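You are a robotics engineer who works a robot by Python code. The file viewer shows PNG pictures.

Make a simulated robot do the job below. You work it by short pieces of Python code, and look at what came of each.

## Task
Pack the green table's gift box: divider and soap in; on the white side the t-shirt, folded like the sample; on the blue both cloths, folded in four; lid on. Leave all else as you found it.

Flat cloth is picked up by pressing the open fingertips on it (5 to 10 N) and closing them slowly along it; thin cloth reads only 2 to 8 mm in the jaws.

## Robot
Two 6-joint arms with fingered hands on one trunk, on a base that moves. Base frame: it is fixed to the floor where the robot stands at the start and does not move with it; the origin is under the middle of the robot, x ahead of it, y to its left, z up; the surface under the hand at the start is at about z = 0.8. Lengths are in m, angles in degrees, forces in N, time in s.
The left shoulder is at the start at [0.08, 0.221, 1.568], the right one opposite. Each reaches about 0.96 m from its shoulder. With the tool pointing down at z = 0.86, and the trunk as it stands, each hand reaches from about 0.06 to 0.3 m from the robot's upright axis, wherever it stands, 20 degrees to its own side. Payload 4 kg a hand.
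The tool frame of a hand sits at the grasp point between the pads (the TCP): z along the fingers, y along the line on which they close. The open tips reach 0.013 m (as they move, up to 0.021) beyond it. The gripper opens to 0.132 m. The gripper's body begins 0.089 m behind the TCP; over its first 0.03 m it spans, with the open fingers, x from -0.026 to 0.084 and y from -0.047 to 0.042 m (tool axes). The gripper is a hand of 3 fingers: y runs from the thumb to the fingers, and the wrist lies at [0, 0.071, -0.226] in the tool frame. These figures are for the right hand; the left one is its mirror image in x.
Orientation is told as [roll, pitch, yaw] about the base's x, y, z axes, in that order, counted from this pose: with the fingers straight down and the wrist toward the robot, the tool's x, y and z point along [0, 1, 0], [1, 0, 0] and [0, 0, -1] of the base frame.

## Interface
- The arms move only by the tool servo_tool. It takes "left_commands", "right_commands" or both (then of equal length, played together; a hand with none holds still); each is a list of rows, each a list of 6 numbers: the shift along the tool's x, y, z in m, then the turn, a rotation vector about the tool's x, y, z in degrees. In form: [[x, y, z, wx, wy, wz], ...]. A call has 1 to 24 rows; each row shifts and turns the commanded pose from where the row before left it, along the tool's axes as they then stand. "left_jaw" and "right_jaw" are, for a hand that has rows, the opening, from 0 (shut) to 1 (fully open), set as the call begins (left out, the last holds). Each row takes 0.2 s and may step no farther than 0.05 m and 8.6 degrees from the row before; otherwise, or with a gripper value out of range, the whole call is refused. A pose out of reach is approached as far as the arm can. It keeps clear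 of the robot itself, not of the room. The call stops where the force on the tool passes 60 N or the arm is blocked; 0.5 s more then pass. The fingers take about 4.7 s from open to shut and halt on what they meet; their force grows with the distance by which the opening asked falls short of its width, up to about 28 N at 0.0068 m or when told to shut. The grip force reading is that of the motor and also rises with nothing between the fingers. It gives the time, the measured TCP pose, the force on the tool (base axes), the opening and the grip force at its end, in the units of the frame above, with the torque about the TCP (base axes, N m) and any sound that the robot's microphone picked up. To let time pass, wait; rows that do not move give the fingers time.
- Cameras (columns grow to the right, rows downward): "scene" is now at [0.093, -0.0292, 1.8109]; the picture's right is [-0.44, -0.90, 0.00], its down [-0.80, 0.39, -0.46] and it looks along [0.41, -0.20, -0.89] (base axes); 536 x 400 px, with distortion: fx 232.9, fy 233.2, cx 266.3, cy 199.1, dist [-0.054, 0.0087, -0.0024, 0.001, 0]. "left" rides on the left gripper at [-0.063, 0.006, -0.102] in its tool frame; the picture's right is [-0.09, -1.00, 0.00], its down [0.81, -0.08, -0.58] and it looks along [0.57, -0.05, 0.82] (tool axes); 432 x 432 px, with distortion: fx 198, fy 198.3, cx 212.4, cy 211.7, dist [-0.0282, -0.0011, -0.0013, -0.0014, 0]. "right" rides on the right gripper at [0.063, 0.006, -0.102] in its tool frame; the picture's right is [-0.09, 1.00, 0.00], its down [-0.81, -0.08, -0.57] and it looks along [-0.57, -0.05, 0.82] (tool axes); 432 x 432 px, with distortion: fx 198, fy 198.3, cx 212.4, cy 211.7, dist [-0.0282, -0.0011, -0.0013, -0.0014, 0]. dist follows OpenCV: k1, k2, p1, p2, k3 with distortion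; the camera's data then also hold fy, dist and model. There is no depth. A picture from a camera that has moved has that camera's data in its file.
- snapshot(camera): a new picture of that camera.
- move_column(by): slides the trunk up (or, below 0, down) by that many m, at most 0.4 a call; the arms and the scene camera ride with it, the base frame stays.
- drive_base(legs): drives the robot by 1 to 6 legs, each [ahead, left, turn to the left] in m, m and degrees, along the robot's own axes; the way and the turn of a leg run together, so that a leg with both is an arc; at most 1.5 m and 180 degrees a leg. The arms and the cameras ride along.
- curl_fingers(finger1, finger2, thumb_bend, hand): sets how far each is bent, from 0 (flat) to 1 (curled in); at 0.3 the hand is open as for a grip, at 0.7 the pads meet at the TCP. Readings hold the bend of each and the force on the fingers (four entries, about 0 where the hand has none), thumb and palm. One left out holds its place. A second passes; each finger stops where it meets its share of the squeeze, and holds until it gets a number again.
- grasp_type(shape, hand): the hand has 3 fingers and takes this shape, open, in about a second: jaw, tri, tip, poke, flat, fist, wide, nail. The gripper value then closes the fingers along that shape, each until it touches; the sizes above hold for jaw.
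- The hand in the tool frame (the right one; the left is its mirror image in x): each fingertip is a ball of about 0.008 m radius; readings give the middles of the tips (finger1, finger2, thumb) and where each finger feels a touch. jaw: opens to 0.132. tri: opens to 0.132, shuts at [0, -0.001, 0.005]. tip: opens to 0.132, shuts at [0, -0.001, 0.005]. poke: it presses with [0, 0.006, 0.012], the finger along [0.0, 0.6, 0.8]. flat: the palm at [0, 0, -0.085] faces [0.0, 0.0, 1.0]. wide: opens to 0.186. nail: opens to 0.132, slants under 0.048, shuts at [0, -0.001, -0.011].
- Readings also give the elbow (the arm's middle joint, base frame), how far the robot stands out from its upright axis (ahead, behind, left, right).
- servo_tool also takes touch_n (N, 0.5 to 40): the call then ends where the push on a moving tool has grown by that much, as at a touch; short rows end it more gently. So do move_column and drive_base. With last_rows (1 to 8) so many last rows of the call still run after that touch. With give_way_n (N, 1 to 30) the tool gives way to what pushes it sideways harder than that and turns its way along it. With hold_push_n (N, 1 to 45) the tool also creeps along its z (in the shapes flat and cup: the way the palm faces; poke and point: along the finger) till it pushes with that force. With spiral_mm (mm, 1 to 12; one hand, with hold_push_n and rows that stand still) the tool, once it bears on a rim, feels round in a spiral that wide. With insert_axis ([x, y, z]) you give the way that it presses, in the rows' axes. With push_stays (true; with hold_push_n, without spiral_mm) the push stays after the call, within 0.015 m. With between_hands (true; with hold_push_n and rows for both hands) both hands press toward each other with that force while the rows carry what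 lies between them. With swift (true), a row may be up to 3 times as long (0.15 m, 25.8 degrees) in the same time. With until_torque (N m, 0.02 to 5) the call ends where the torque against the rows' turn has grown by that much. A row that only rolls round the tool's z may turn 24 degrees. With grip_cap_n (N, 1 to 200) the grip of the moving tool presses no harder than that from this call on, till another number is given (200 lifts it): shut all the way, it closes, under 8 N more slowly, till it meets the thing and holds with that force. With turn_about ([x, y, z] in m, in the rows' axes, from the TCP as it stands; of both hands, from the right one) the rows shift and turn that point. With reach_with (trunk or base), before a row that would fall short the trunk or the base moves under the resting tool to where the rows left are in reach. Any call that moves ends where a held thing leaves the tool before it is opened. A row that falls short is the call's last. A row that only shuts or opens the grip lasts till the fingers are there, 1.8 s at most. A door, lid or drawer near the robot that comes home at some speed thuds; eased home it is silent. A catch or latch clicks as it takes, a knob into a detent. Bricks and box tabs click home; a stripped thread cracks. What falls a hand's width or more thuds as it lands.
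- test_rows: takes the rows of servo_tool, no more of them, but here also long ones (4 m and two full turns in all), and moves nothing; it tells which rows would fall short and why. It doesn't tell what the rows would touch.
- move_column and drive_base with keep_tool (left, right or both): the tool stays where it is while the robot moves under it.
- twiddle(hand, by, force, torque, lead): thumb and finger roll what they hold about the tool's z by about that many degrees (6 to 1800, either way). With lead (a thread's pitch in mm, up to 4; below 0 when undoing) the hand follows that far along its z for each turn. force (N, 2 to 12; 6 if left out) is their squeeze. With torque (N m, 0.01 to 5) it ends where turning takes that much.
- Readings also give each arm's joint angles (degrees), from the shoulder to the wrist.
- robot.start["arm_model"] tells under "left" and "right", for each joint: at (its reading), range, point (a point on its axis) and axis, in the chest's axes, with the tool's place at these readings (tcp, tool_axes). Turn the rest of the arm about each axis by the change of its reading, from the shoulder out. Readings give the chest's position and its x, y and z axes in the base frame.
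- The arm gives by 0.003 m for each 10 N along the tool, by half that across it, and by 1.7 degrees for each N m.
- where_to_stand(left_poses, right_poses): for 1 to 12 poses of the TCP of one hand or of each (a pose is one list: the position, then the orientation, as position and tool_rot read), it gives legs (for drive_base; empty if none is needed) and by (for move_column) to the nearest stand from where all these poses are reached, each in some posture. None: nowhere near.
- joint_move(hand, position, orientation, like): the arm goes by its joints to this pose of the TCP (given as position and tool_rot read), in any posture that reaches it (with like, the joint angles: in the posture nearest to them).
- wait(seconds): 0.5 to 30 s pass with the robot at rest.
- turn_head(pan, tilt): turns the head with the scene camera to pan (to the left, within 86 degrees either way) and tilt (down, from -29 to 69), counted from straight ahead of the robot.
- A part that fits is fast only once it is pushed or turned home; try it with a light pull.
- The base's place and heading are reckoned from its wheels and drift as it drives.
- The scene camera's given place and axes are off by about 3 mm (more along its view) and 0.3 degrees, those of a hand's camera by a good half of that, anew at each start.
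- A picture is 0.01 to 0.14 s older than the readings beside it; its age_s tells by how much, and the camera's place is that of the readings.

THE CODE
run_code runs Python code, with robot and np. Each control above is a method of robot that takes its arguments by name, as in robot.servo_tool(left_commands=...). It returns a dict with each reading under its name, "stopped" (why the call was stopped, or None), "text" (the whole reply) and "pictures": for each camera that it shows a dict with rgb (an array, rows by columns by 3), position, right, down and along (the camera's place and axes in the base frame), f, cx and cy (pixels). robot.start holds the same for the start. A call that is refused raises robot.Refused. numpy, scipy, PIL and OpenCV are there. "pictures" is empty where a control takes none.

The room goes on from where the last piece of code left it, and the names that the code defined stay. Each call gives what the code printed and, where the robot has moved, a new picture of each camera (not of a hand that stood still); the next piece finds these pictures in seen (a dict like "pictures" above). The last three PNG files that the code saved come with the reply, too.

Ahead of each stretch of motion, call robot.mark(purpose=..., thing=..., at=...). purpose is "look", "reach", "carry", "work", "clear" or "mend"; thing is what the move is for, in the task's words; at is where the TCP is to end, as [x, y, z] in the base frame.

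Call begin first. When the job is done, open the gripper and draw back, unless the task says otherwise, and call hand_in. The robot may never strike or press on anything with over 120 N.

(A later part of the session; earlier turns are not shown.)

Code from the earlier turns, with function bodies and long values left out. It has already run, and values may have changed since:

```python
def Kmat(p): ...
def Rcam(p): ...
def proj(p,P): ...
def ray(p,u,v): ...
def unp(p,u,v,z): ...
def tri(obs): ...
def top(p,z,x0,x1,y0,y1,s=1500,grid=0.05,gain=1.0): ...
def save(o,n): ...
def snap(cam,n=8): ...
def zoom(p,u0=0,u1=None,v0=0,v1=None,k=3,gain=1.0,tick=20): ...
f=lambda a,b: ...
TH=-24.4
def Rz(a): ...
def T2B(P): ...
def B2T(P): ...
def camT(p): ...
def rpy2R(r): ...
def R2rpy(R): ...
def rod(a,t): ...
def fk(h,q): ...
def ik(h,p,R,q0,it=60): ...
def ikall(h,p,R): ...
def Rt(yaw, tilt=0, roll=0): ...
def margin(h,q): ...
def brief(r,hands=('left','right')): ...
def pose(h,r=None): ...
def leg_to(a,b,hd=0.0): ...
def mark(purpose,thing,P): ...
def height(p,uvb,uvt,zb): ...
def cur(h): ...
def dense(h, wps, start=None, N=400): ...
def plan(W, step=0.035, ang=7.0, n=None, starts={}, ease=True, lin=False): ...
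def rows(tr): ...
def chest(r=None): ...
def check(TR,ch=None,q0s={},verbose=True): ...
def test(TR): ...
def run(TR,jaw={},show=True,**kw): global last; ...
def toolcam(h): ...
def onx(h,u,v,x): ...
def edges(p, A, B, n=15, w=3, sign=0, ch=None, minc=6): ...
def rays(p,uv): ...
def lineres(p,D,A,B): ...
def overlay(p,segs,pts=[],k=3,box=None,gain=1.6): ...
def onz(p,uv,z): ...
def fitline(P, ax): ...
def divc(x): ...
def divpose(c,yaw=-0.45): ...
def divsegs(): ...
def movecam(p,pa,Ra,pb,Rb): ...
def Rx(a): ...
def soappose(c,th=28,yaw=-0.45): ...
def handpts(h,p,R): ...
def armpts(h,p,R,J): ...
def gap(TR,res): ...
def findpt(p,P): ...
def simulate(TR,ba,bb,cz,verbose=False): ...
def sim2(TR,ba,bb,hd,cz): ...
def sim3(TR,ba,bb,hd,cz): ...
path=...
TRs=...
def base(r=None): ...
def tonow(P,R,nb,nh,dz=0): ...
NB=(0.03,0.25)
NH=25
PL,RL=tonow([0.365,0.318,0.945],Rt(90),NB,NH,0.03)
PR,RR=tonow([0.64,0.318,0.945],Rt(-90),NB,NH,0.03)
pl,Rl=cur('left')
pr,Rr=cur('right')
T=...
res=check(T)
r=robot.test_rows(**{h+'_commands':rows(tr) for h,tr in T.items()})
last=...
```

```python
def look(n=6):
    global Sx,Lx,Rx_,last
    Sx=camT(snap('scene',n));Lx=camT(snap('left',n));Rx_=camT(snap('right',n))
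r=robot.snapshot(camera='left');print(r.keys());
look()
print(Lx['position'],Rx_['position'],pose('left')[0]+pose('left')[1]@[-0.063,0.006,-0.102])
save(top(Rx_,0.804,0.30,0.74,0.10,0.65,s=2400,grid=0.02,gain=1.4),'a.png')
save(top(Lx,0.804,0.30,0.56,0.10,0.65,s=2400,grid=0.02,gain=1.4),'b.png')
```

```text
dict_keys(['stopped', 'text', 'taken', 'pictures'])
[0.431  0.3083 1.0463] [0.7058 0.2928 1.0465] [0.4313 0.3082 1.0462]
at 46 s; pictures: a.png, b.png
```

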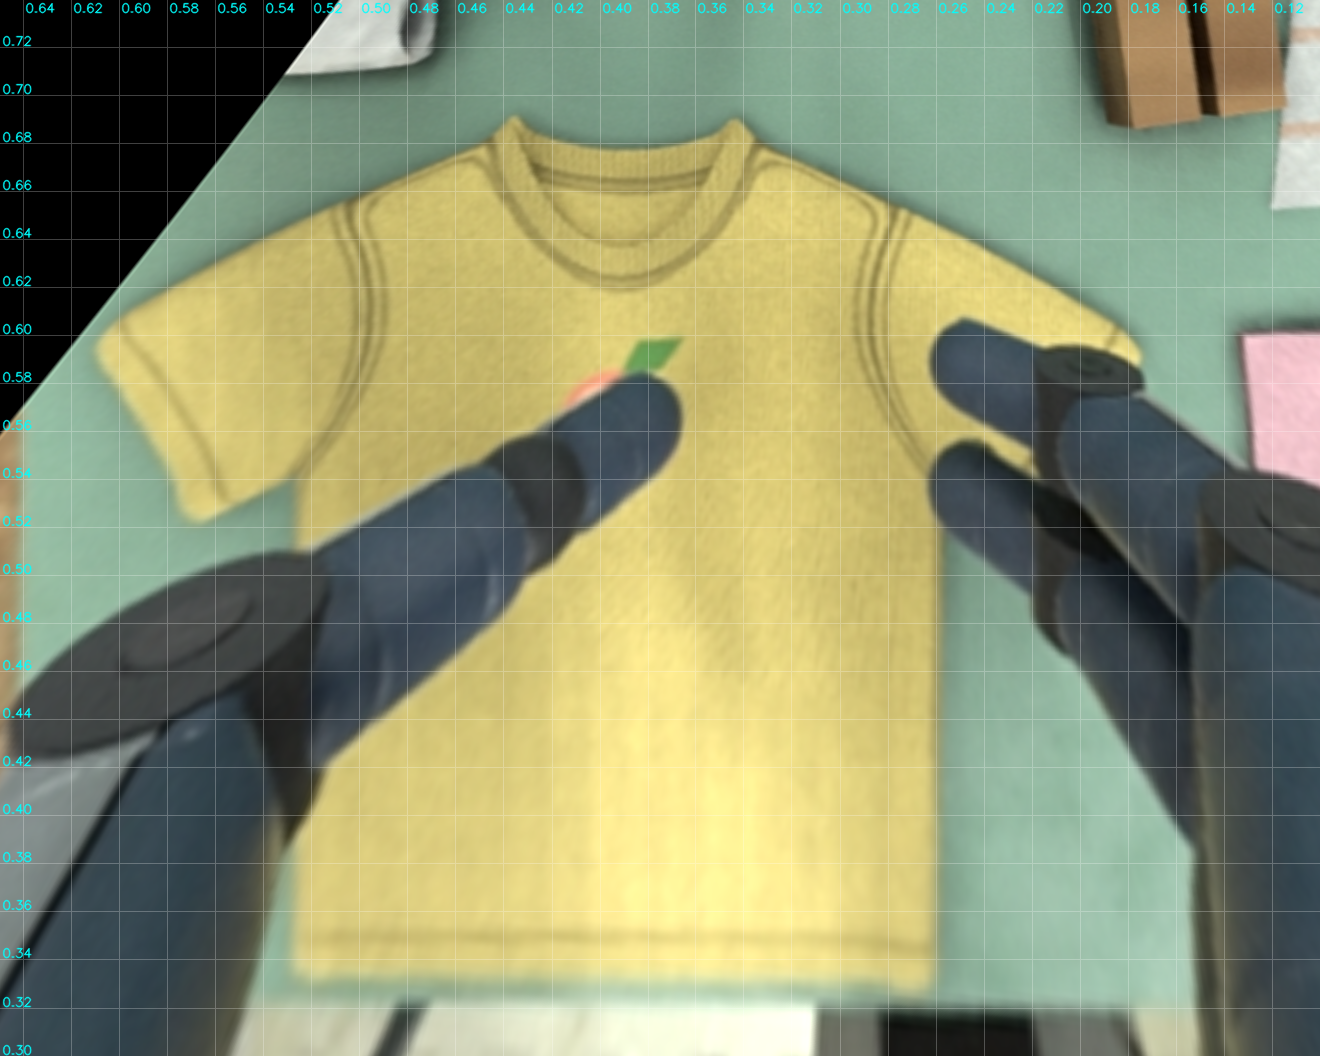

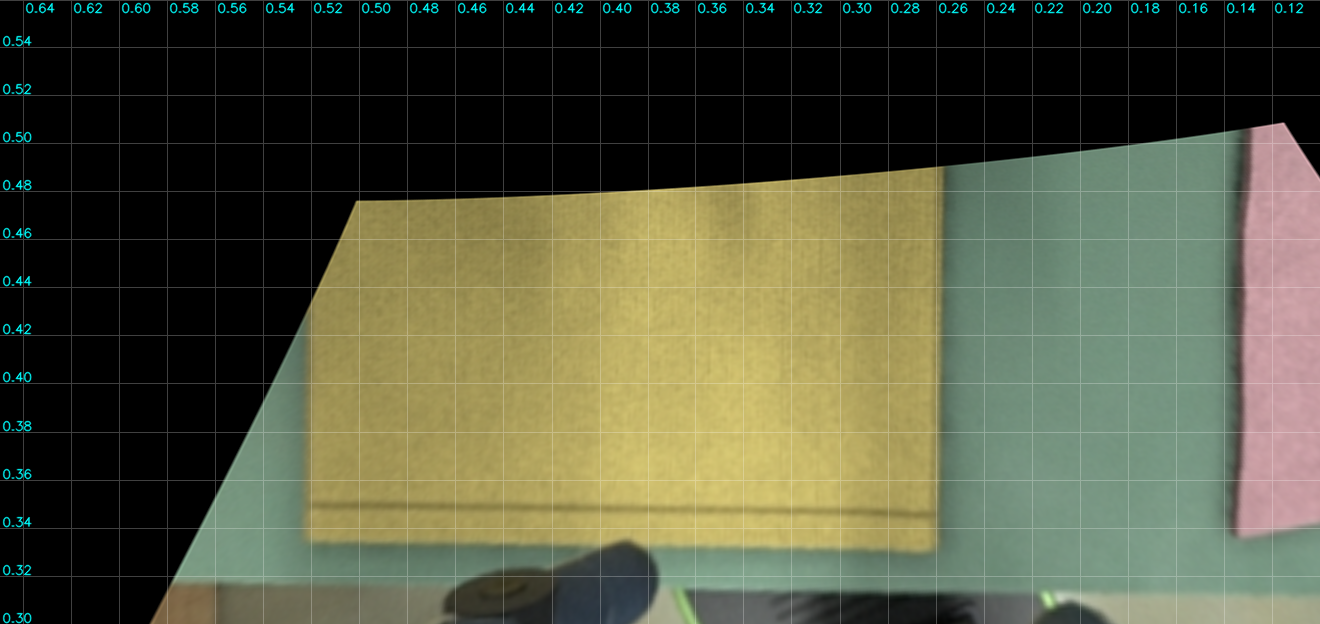

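```python
T=plan({'left':[([0.359,0.319,0.85],Rt(90,0,-1)),([0.359,0.319,0.819],Rt(90,0,-1))],'right':[([0.646,0.318,0.85],Rt(-90,0,1)),([0.646,0.318,0.819],Rt(-90,0,1))]},step=0.025)
res=check(T)
mark('reach','t-shirt',[0.646,0.318,0.815])
run(T,jaw={'left':0.34,'right':0.34},grip_cap_n=200)
def still(n,hands=('left','right')): return {h:[cur(h)]*(n+1) for h in hands}
run(still(4),hold_push_n=7)
for h in ('left','right'):
    p,R=cur(h);print(p+np.array(last[h+'_fingertips'])@R.T)
```

```text
left n 7 min margin 18 max dq 4 max err 0.0000 qend [-37.  -3.  95.  40. -83. 101.] wrist [0.359 0.394 1.043] elbow [0.024 0.468 1.071]
right n 7 min margin 25 max dq 4 max err 0.0000 qend [  3.  18.  69.  40. -74. 104.] wrist [0.646 0.243 1.043] elbow [0.329 0.122 1.102]
t 48.3 stopped None base [0.0262 0.2375] 24.3 chest z 1.4474
  left [0.3591 0.3189 0.8202] [-0.1  1.2 90.2] F [-0.4  0.   0. ] Tq [-0.01 -0.07  0.01] open 0.0437 grip 0.0 ff [0.0, 0.0, 0.1, 0.0, 0.0, 0.0] q [-37.0, -4.1, 0.0, 96.2, 40.2, -82.9, 101.1]
  right [0.6462 0.3181 0.82  ] [ -0.1   0.7 -90.1] F [-0.1 -0.8  0.5] Tq [ 0.12 -0.01  0.01] open 0.0449 grip 0.2 ff [0.1, 0.0, 0.1, 0.1, 0.1, 0.0] q [3.1, 16.9, 0.0, 70.4, 39.2, -74.3, 104.6]
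   + left joints allow a turn about the tool's z of [50.0, -60.0]
   + right joints allow a turn about the tool's z of [50.0, -290.0]
t 49.6 stopped None base [0.0262 0.2375] 24.3 chest z 1.4475
  left [0.3596 0.3194 0.8161] [-0.3  0.8 90.3] F [-1.   0.9  7.5] Tq [0.18 0.04 0.02] open 0.0445 grip 0.1 ff [0.1, 0.0, 0.0, 0.0, 0.0, 0.1] q [-37.1, -3.9, 0.0, 95.2, 39.9, -82.2, 100.7]
  right [0.6466 0.3186 0.8157] [  0.    0.6 -90.1] F [-1.  -1.4  7.6] Tq [-0.11 -0.06  0.  ] open 0.0456 grip 0.0 ff [0.1, 0.0, 0.1, 0.0, 0.0, 0.0] q [3.0, 17.3, 0.0, 69.0, 39.2, -73.4, 104.0]
   + left_mean force [0.02, 1.04, 4.06]
   + right_mean force [-0.94, -0.7, 3.98]
   + left joints allow a turn about the tool's z of [50.0, -60.0]
   + right joints allow a turn about the tool's z of [50.0, -290.0]
[[0.3713 0.3493 0.8098]
 [0.347  0.349  0.811 ]
 [0.3594 0.289  0.8125]]
[[0.6584 0.2883 0.8109]
 [0.6338 0.2874 0.8103]
 [0.6469 0.3494 0.812 ]]
at 50 s; pictures: scene, right, left
```

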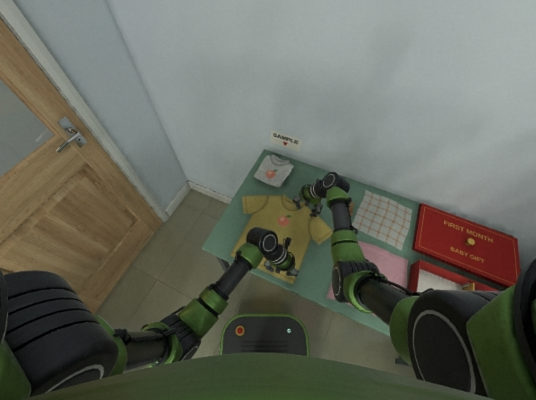

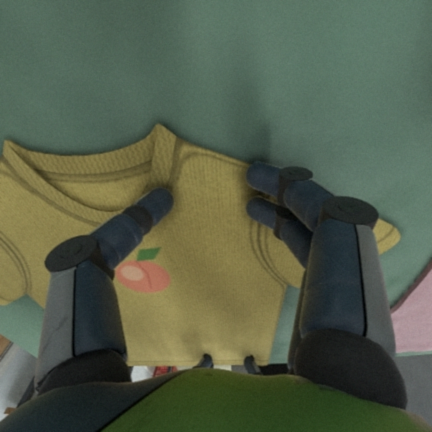

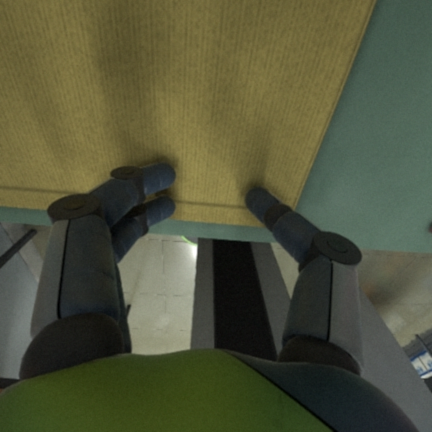

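```python
look(4);save(zoom(Rx_,0,300,100,330,k=4,gain=1.7),'a.png')
mark('work','t-shirt',[0.646,0.318,0.815])
run(still(11),jaw={'left':0,'right':0},hold_push_n=7)
print(last['text'][:200])
look(4);save(zoom(Rx_,60,360,90,330,k=4,gain=1.7),'b.png');save(zoom(Lx,60,360,60,300,k=4,gain=1.7),'c.png')
```

```text
t 54.9 stopped None base [0.0262 0.2375] 24.3 chest z 1.4475
  left [0.3605 0.3186 0.8161] [-0.5  1.2 90.2] F [2.  1.2 6.5] Tq [-0.02  0.08 -0.03] open 0.0 grip 28.2 ff [0.1, 0.0, 0.0, 0.0, 0.0, 0.0] q [-37.0, -3.9, 0.0, 95.1, 40.3, -82.1, 100.4]
  right [0.6469 0.3189 0.8157] [  0.    0.9 -90.1] F [-2.  -1.6  7.9] Tq [ 0.16 -0.04 -0.01] open 0.0 grip 27.9 ff [0.0, 0.1, 0.1, 0.1, 0.0, 0.0] q [3.1, 17.3, 0.0, 69.0, 39.5, -73.4, 103.8]
   + left_mean force [1.67, 0.23, 6.75]
   + right_mean force [-1.84, -0.38, 6.75]
   + left joints allow a turn about the tool's z of [50.0, -60.0]
   + right joints allow a turn about the tool's z of [50.0, -290.0]
t: 54.9
left_position: [0.4599, 0.1412, 0.8161]
left_tool_rot: [-0.5, 1.2, 65.8]
left_force: [2.3, 0.3, 6.5]
left_mean force: [1.67, 0.23, 6.75]
left_wrist_torque: [0.01, 0.08, -0.03]
left_opening: 0.
at 55 s; pictures: scene, right, left, a.png, b.png, c.png
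```

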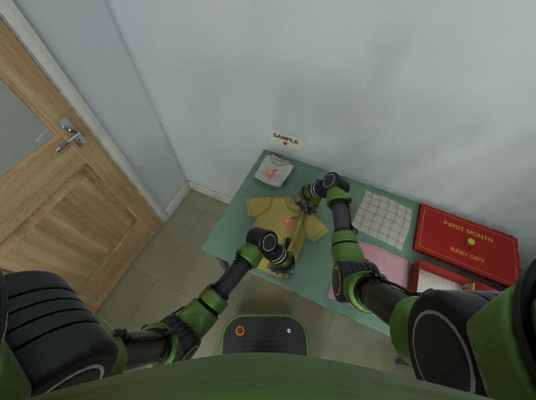

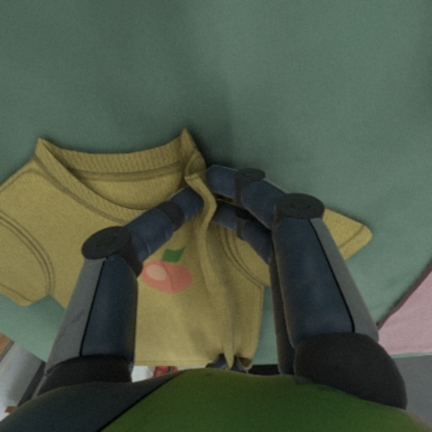

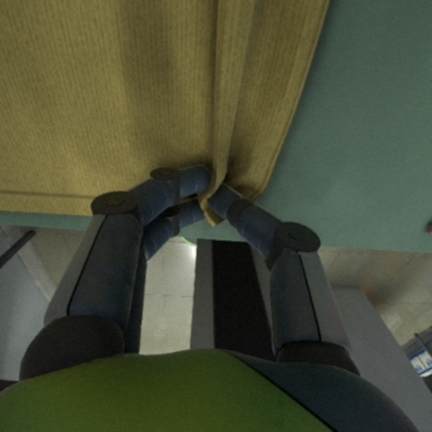

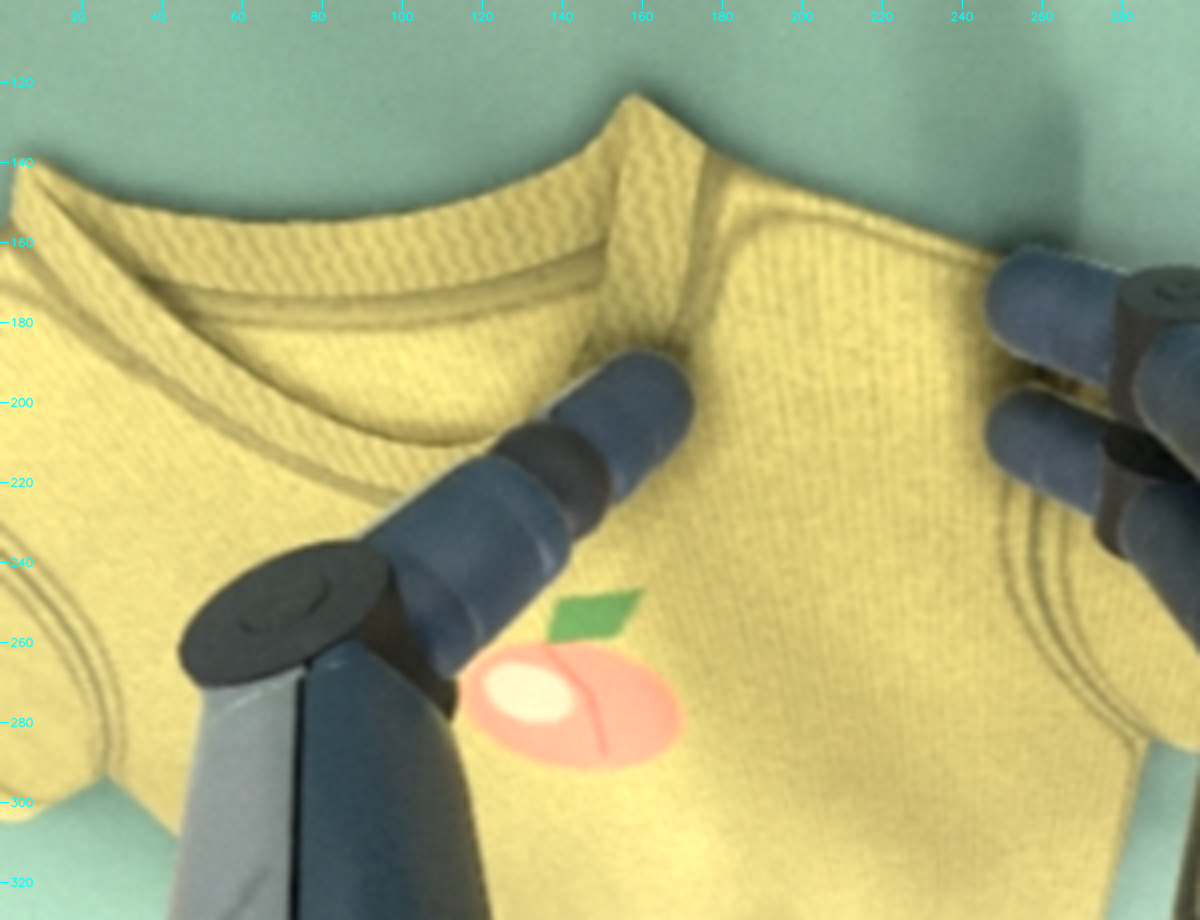

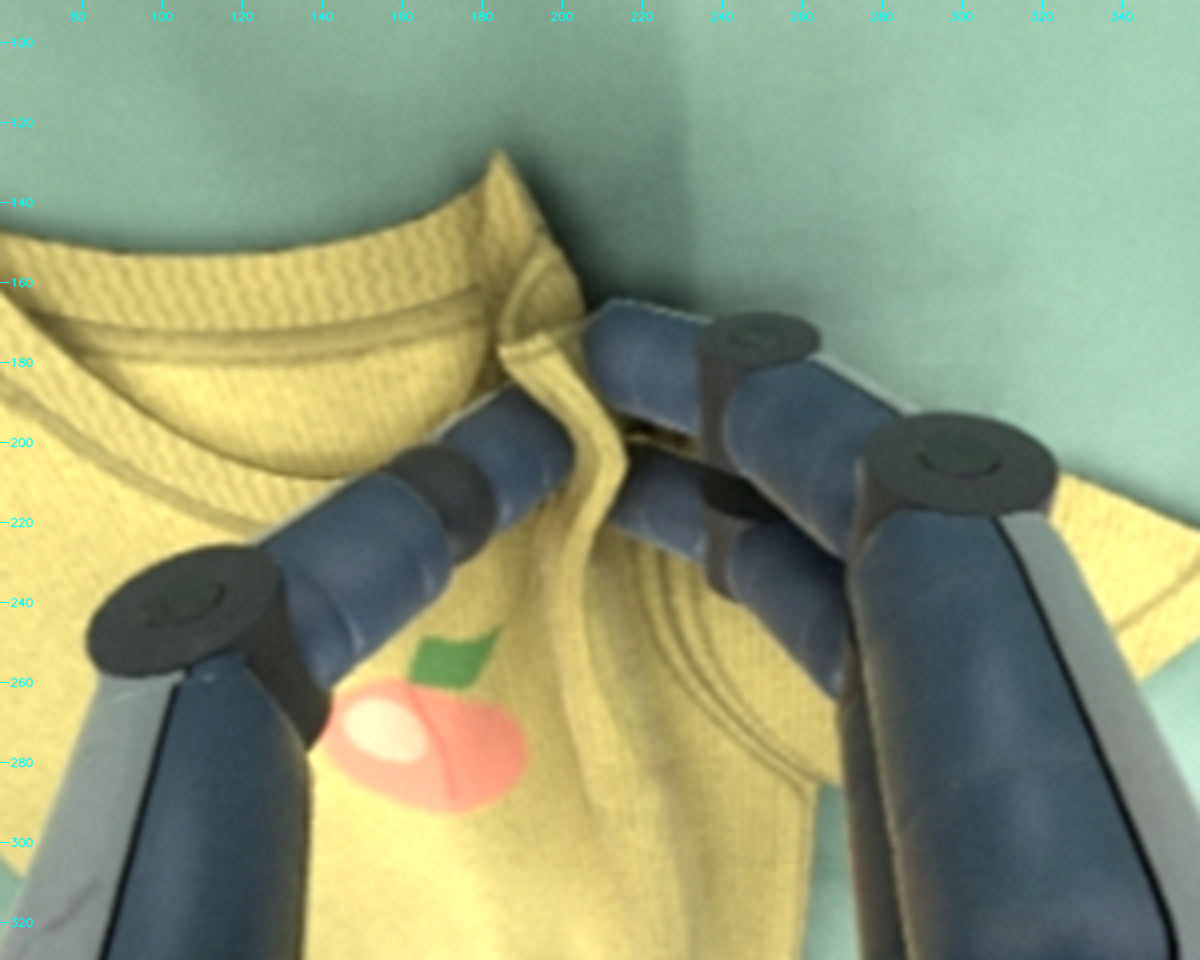

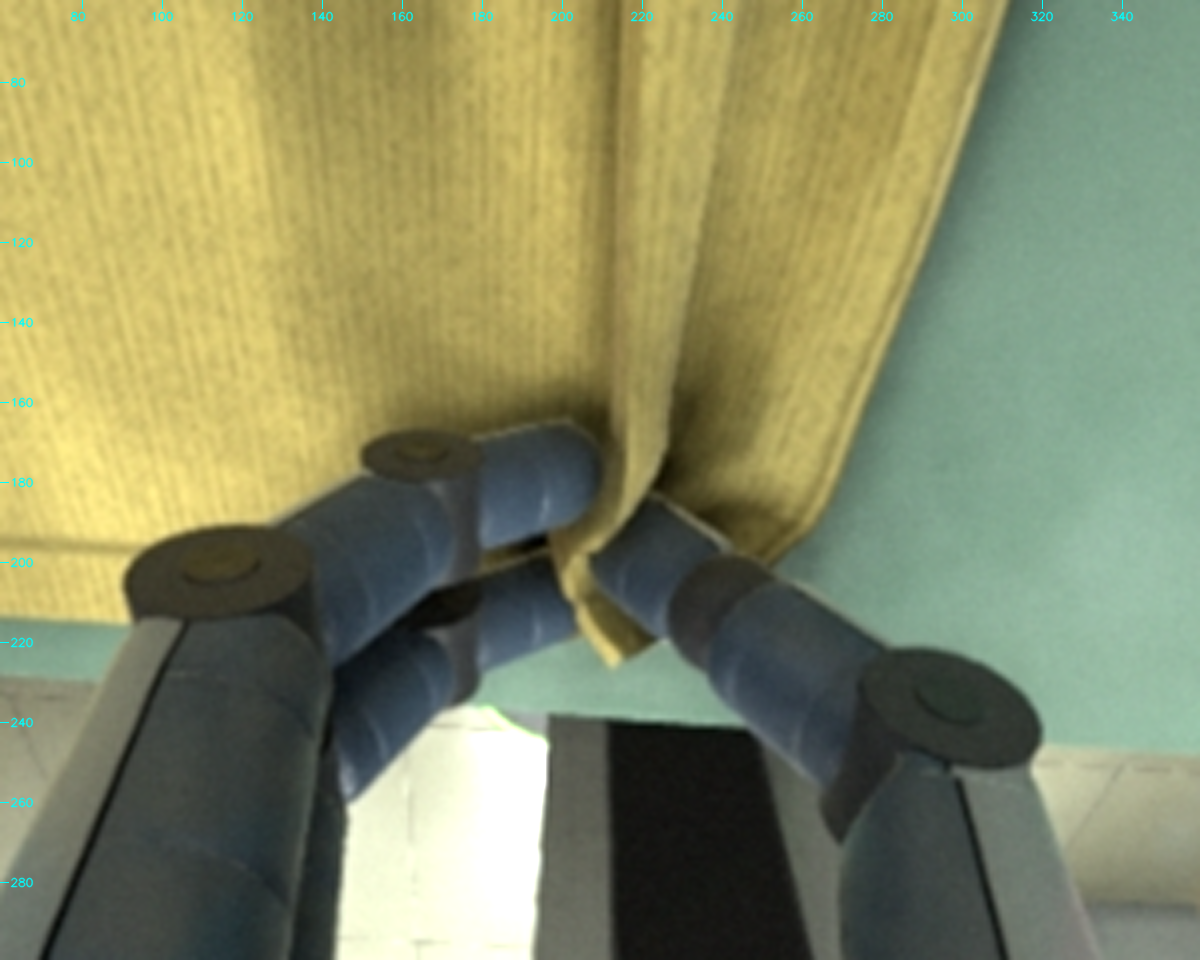

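```python
AL,AR=0.3615,0.6455
def both(b,z,rl,rr,tr=0,tl=0): return (np.array([AL,b,z]),Rt(90,tl,rl)),(np.array([AR,b,z]),Rt(-90,tr,rr))
def W2(L): return {'left':[w[0] for w in L],'right':[w[1] for w in L]}
T=plan(W2([both(0.3185,0.84,-1,1),both(0.316,0.96,-5,5,5,3)]),step=0.022)
res=check(T);print(gap(T,res))
mark('work','t-shirt',[AR,0.316,0.96])
run(T)
look(4);save(zoom(Sx,200,360,150,310,k=7,gain=1.6),'a.png');save(zoom(Rx_,k=2,gain=1.6),'b.png');save(zoom(Lx,k=2,gain=1.6),'c.png')
```

```text
left n 8 min margin 17 max dq 4 max err 0.0000 qend [-35.  -3. 117.  44. -98. 113.] wrist [0.35  0.406 1.178] elbow [0.029 0.468 1.071]
right n 8 min margin 27 max dq 5 max err 0.0000 qend [  4.  15.  96.  40. -88. 114.] wrist [0.626 0.226 1.178] elbow [0.312 0.113 1.095]
[0.133 0.13  0.125 0.119 0.113 0.108 0.104 0.101 0.1  ]
t 57.3 stopped None base [0.0262 0.2375] 24.3 chest z 1.4474
  left [0.3616 0.3167 0.9557] [-2.4  4.8 89.7] F [ 0.6  0.5 -1.1] Tq [-0.08  0.02 -0.02] open 0.0 grip 28.5 ff [0.0, 0.0, 0.0, 0.0, 0.0, 0.0] q [-35.3, -3.0, 0.0, 117.0, 43.7, -97.9, 112.8]
  right [0.6446 0.3154 0.9567] [  5.    4.7 -89.5] F [ 0.1 -0.2 -1.5] Tq [0.07 0.04 0.02] open 0.0 grip 28.2 ff [0.1, 0.0, 0.1, 0.0, 0.1, 0.1] q [4.3, 13.6, 0.0, 96.8, 39.9, -88.2, 114.6]
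   + left joints allow a turn about the tool's z of [20.0, -60.0]
   + right joints allow a turn about the tool's z of [50.0, -40.0]
at 58 s; pictures: scene, right, left, a.png, b.png, c.png
```

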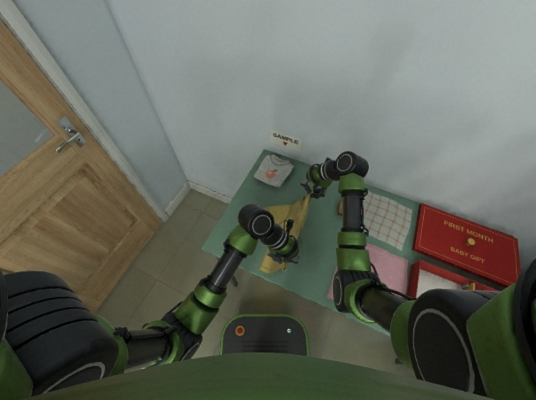

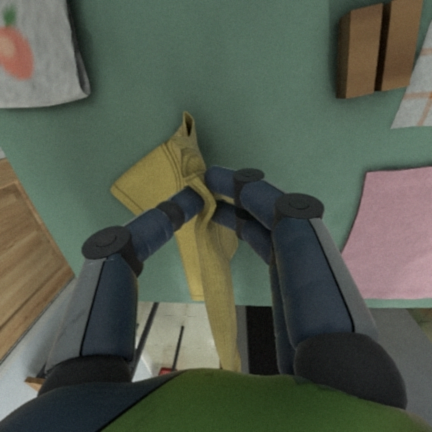

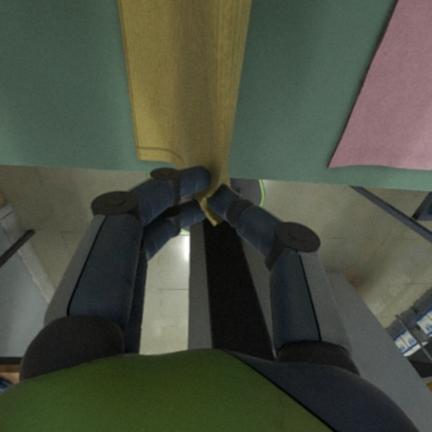

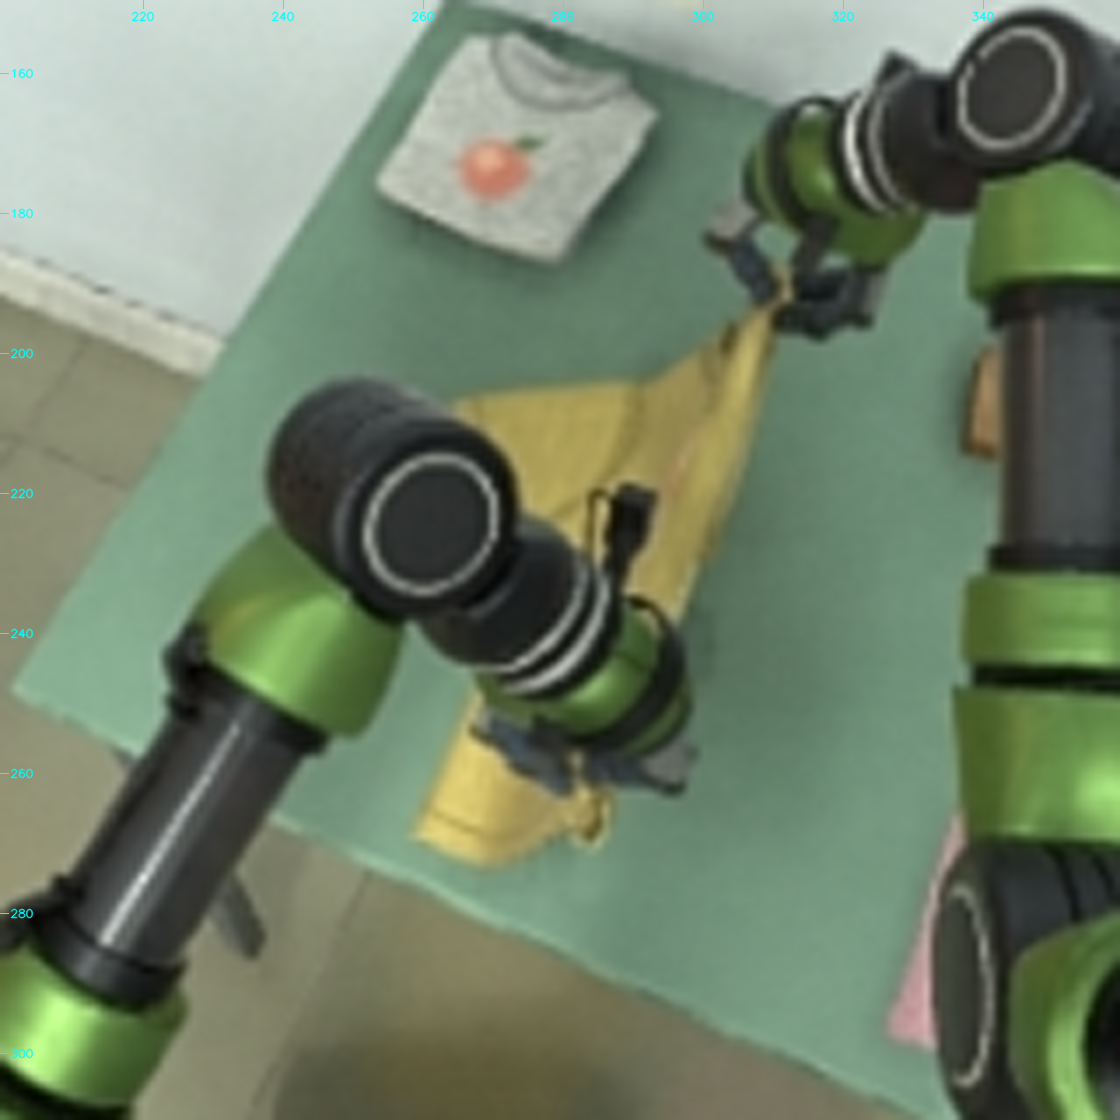

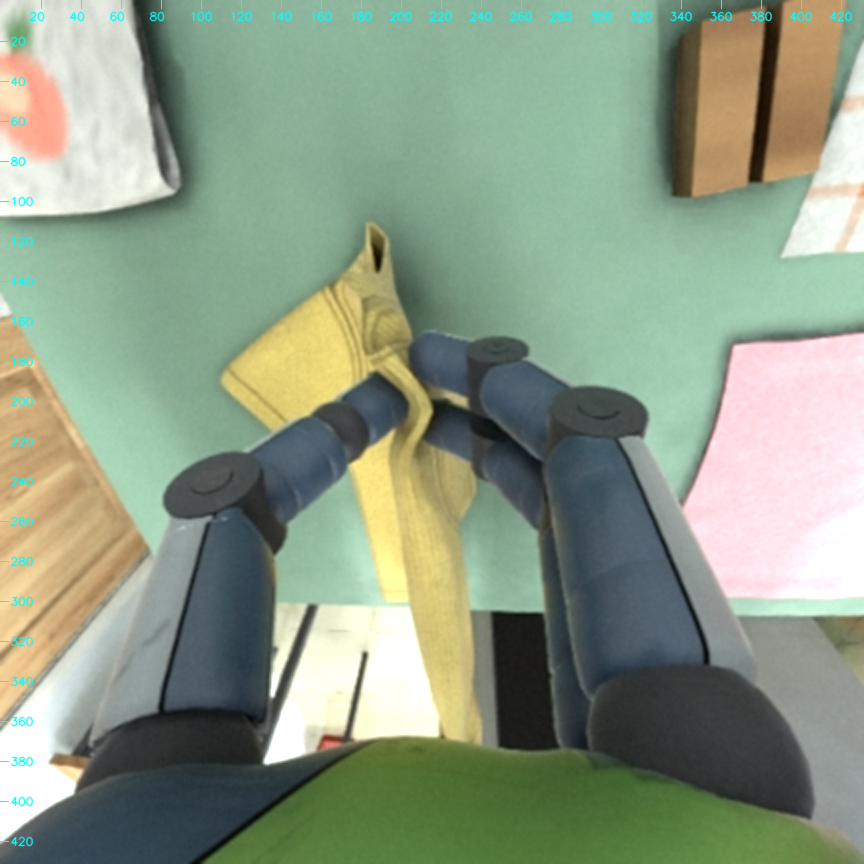

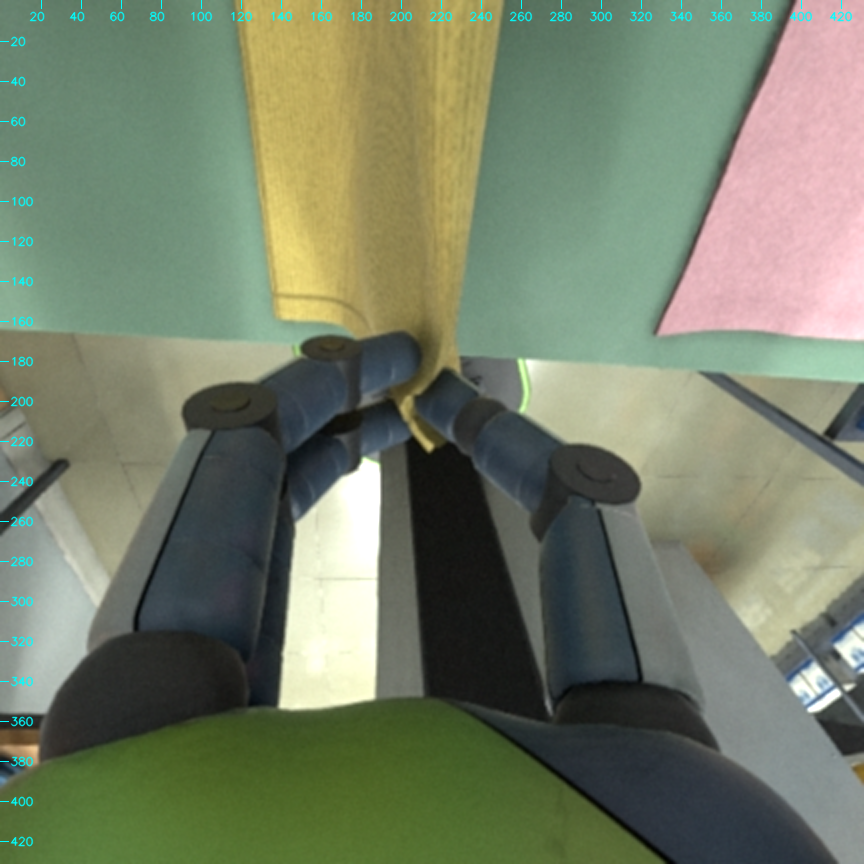

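```python
up=[both(0.28,1.04,-9,14,9,5),both(0.175,1.095,-14,25,12,6)]
down=[both(0.215,1.068,-15,18,11,6),both(0.32,0.975,-20,-2,7,6),both(0.43,0.872,-25,-15,2,4),both(0.472,0.838,-27,-18,0,4)]
T1=plan(W2(up),step=0.03);res=check(T1);print(gap(T1,res))
T2=plan(W2(down),step=0.022,starts={h:T1[h][-1] for h in T1});res2=check(T2,q0s={h:res[h][0] for h in res});print(gap(T2,res2))
TT=plan(W2(up+down),step=0.05)
test(TT)
```

```text
left n 9 min margin 13 max dq 3 max err 0.0000 qend [-52.  10. 124.  44. -96. 135.] wrist [0.34  0.298 1.296] elbow [0.099 0.425 1.085]
right n 9 min margin 9 max dq 5 max err 0.0000 qend [  31.   14.  113.   71. -106.  110.] wrist [0.609 0.016 1.266] elbow [0.314 0.053 1.092]
[0.1   0.098 0.087 0.077 0.07  0.064 0.056 0.047 0.038 0.033]
left n 20 min margin 5 max dq 4 max err 0.0000 qend [   2.    0.   85.   63. -110.   71.] wrist [0.35  0.637 1.006] elbow [0.046 0.49  1.073]
right n 20 min margin 10 max dq 12 max err 0.0000 qend [-17.  46.  26.  19. -59. 124.] wrist [0.646 0.474 1.074] elbow [0.411 0.265 1.214]
[0.033 0.035 0.039 0.044 0.05  0.057 0.064 0.073 0.082 0.091 0.102 0.114 0.125 0.137 0.149 0.152 0.152 0.153 0.154 0.155 0.156]
every row is in reach
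left fingertips at the last pose, as now bent (base frame): [[0.537, 0.279, 0.83], [0.516, 0.289, 0.829], [0.521, 0.273, 0.837]]
right fingertips at the last pose, as now bent (base frame): [[0.791, 0.151, 0.835], [0.769, 0.161, 0.836], [0.787, 0.171, 0.832]]
at 58 s; pictures: scene
```

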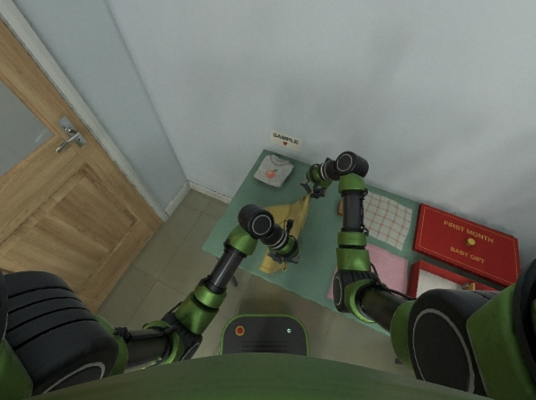

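```python
mark('work','t-shirt',[AR,0.472,0.838])
run(T1)
look(4);save(zoom(Sx,200,400,120,310,k=6,gain=1.6),'a.png');save(zoom(Rx_,k=2,gain=1.6),'b.png');save(zoom(Lx,k=2,gain=1.6),'c.png')
```

```text
t 59.9 stopped None base [0.0262 0.2375] 24.3 chest z 1.4474
  left [0.3613 0.1753 1.0953] [-5.9 14.1 88.7] F [ 1.3  0.9 -0.2] Tq [-0.13  0.07 -0.09] open 0.0 grip 28.1 ff [0.1, 0.0, 0.0, 0.1, 0.1, 0.1] q [-52.0, 9.5, 0.0, 124.9, 43.7, -95.7, 135.4]
  right [0.6458 0.1742 1.0941] [ 13.4  24.7 -84.5] F [-1.7  0.3 -0.5] Tq [-0.02 -0.14 -0.11] open 0.0 grip 28.2 ff [0.1, 0.0, 0.0, 0.1, 0.0, 0.1] q [31.8, 13.0, 0.0, 113.8, 71.3, -105.6, 110.4]
   + left joints allow a turn about the tool's z of [30.0, -40.0]
   + right joints allow a turn about the tool's z of [70.0, -10.0]
at 60 s; pictures: scene, right, left, a.png, b.png, c.png
```

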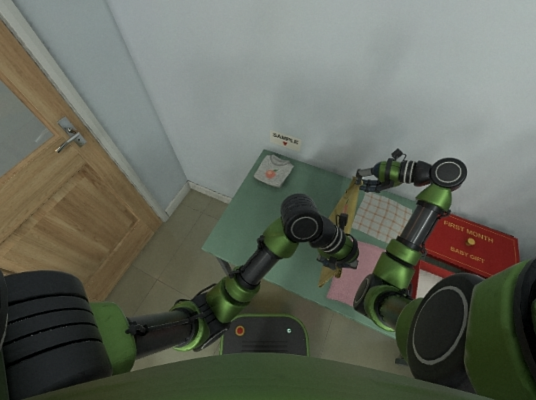

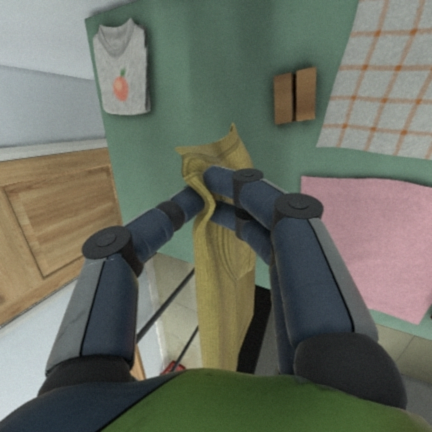

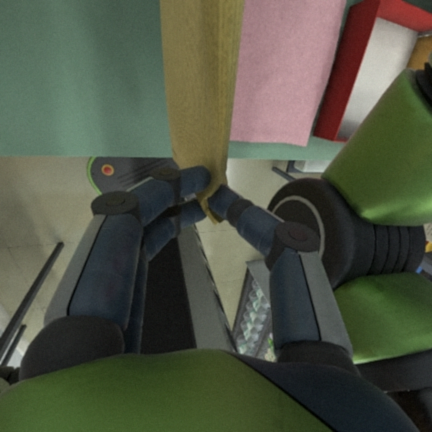

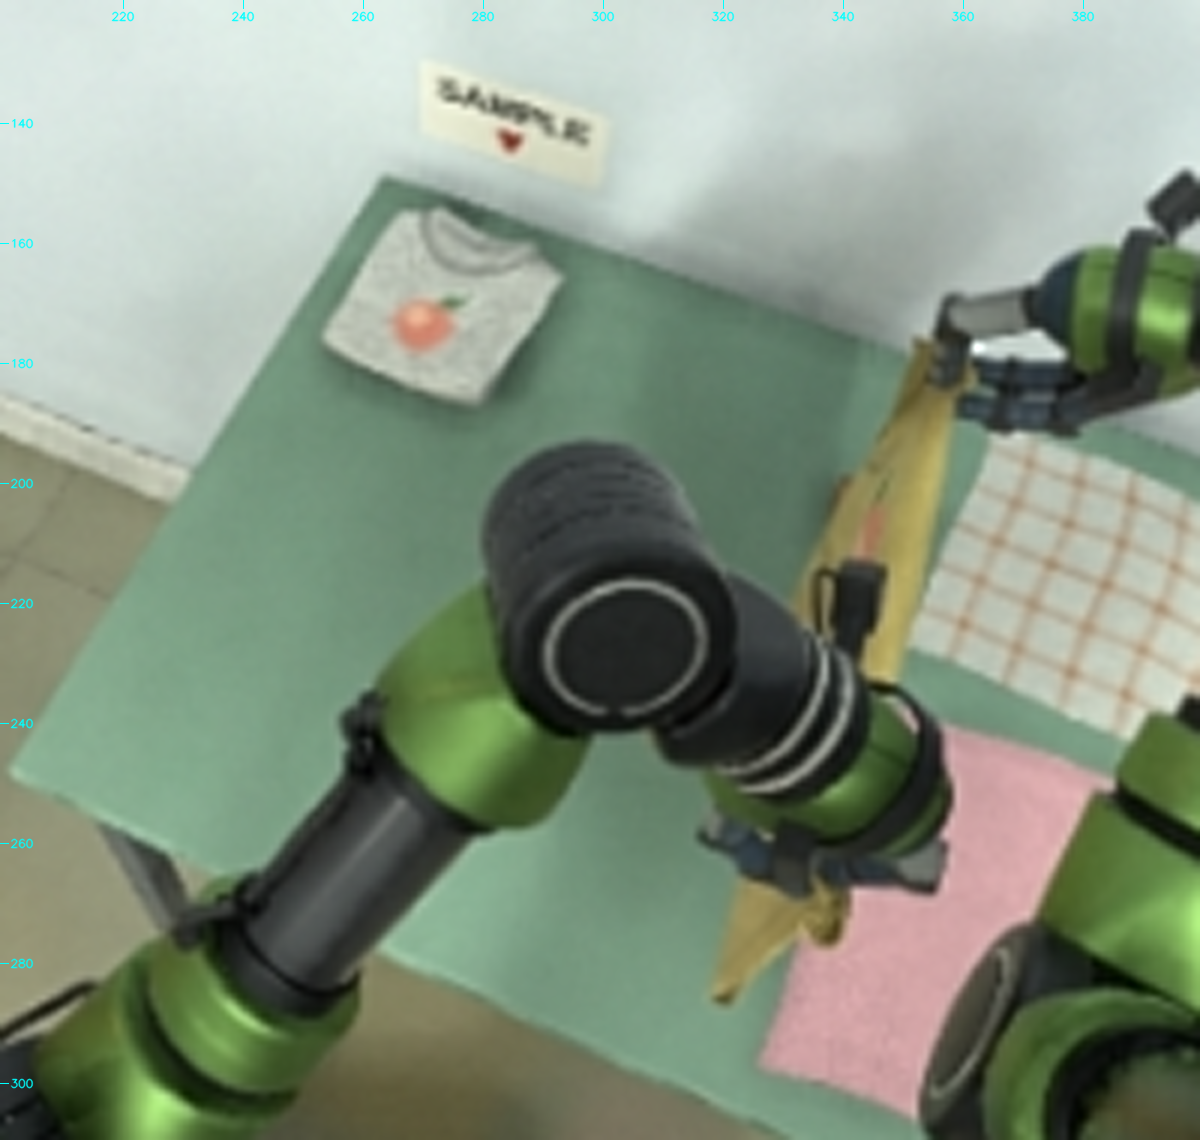

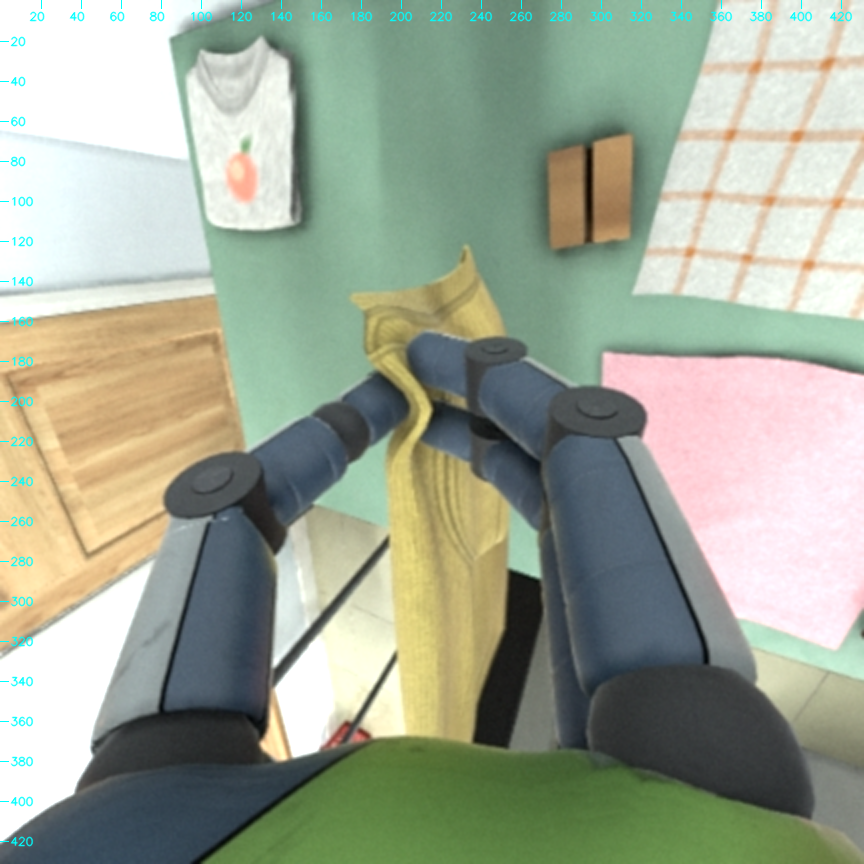

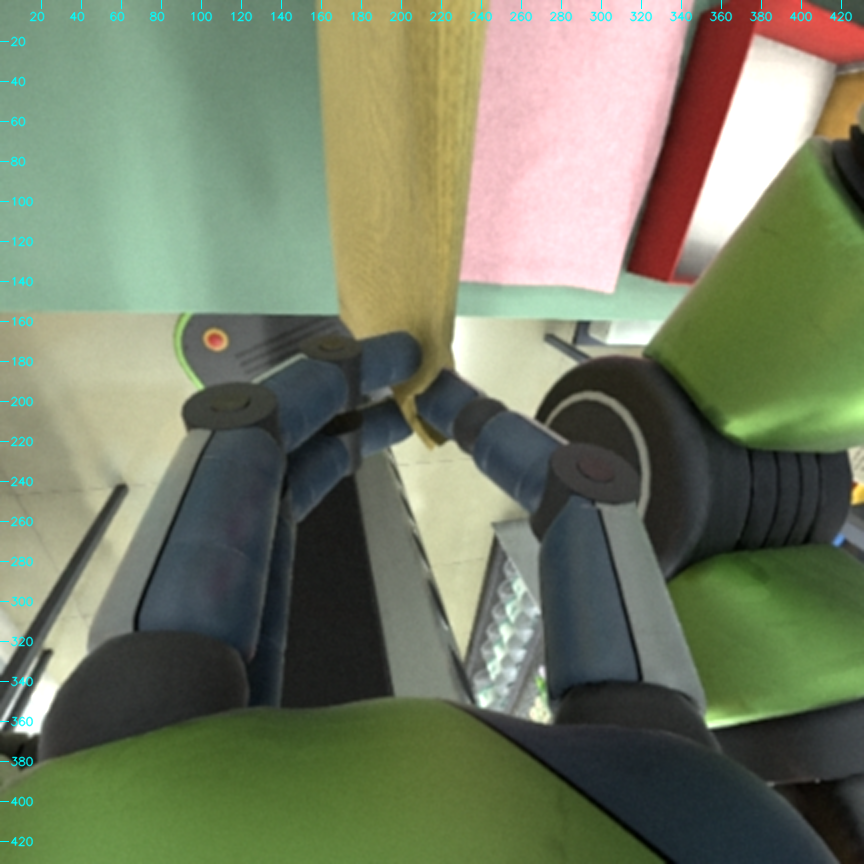

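```python
T2=plan(W2(down),step=0.022);check(T2)
run(T2)
look(4);save(top(Sx,0.805,0.28,0.80,0.05,0.68,s=2000,grid=0.02,gain=1.5),'a.png');save(top(Rx_,0.805,0.28,0.80,0.05,0.68,s=2000,grid=0.02,gain=1.5),'b.png');save(top(Lx,0.805,0.28,0.60,0.05,0.68,s=2000,grid=0.02,gain=1.5),'c.png')
```

```text
left n 20 min margin 5 max dq 4 max err 0.0000 qend [   2.    1.   85.   63. -110.   71.] wrist [0.35  0.637 1.006] elbow [0.046 0.489 1.073]
right n 20 min margin 10 max dq 12 max err 0.0000 qend [-18.  46.  26.  19. -59. 124.] wrist [0.646 0.474 1.074] elbow [0.411 0.266 1.216]
t 67.1 stopped None base [0.0262 0.2375] 24.3 chest z 1.4474
  left [0.3638 0.4715 0.8376] [-5.1 26.9 87.6] F [ 0.9  0.7 -0.2] Tq [-0.09  0.05 -0.1 ] open 0.0 grip 28.3 ff [0.0, 0.0, 0.0, 0.0, 0.0, 0.0] q [1.6, -0.2, 0.0, 85.7, 63.5, -109.9, 70.7]
  right [0.6443 0.4716 0.8374] [ -0.1 -18.1 -90. ] F [ 1.1 -0.8 -0.5] Tq [ 0.12  0.21 -0.03] open 0.0 grip 28.5 ff [0.0, 0.1, 0.0, 0.0, 0.0, 0.1] q [-17.6, 43.1, 0.0, 32.1, 18.5, -61.4, 125.0]
   + left joints allow a turn about the tool's z of [10.0, -100.0]
   + right joints allow a turn about the tool's z of [30.0, -10.0]
at 67 s; pictures: scene, right, left, a.png, b.png, c.png
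```

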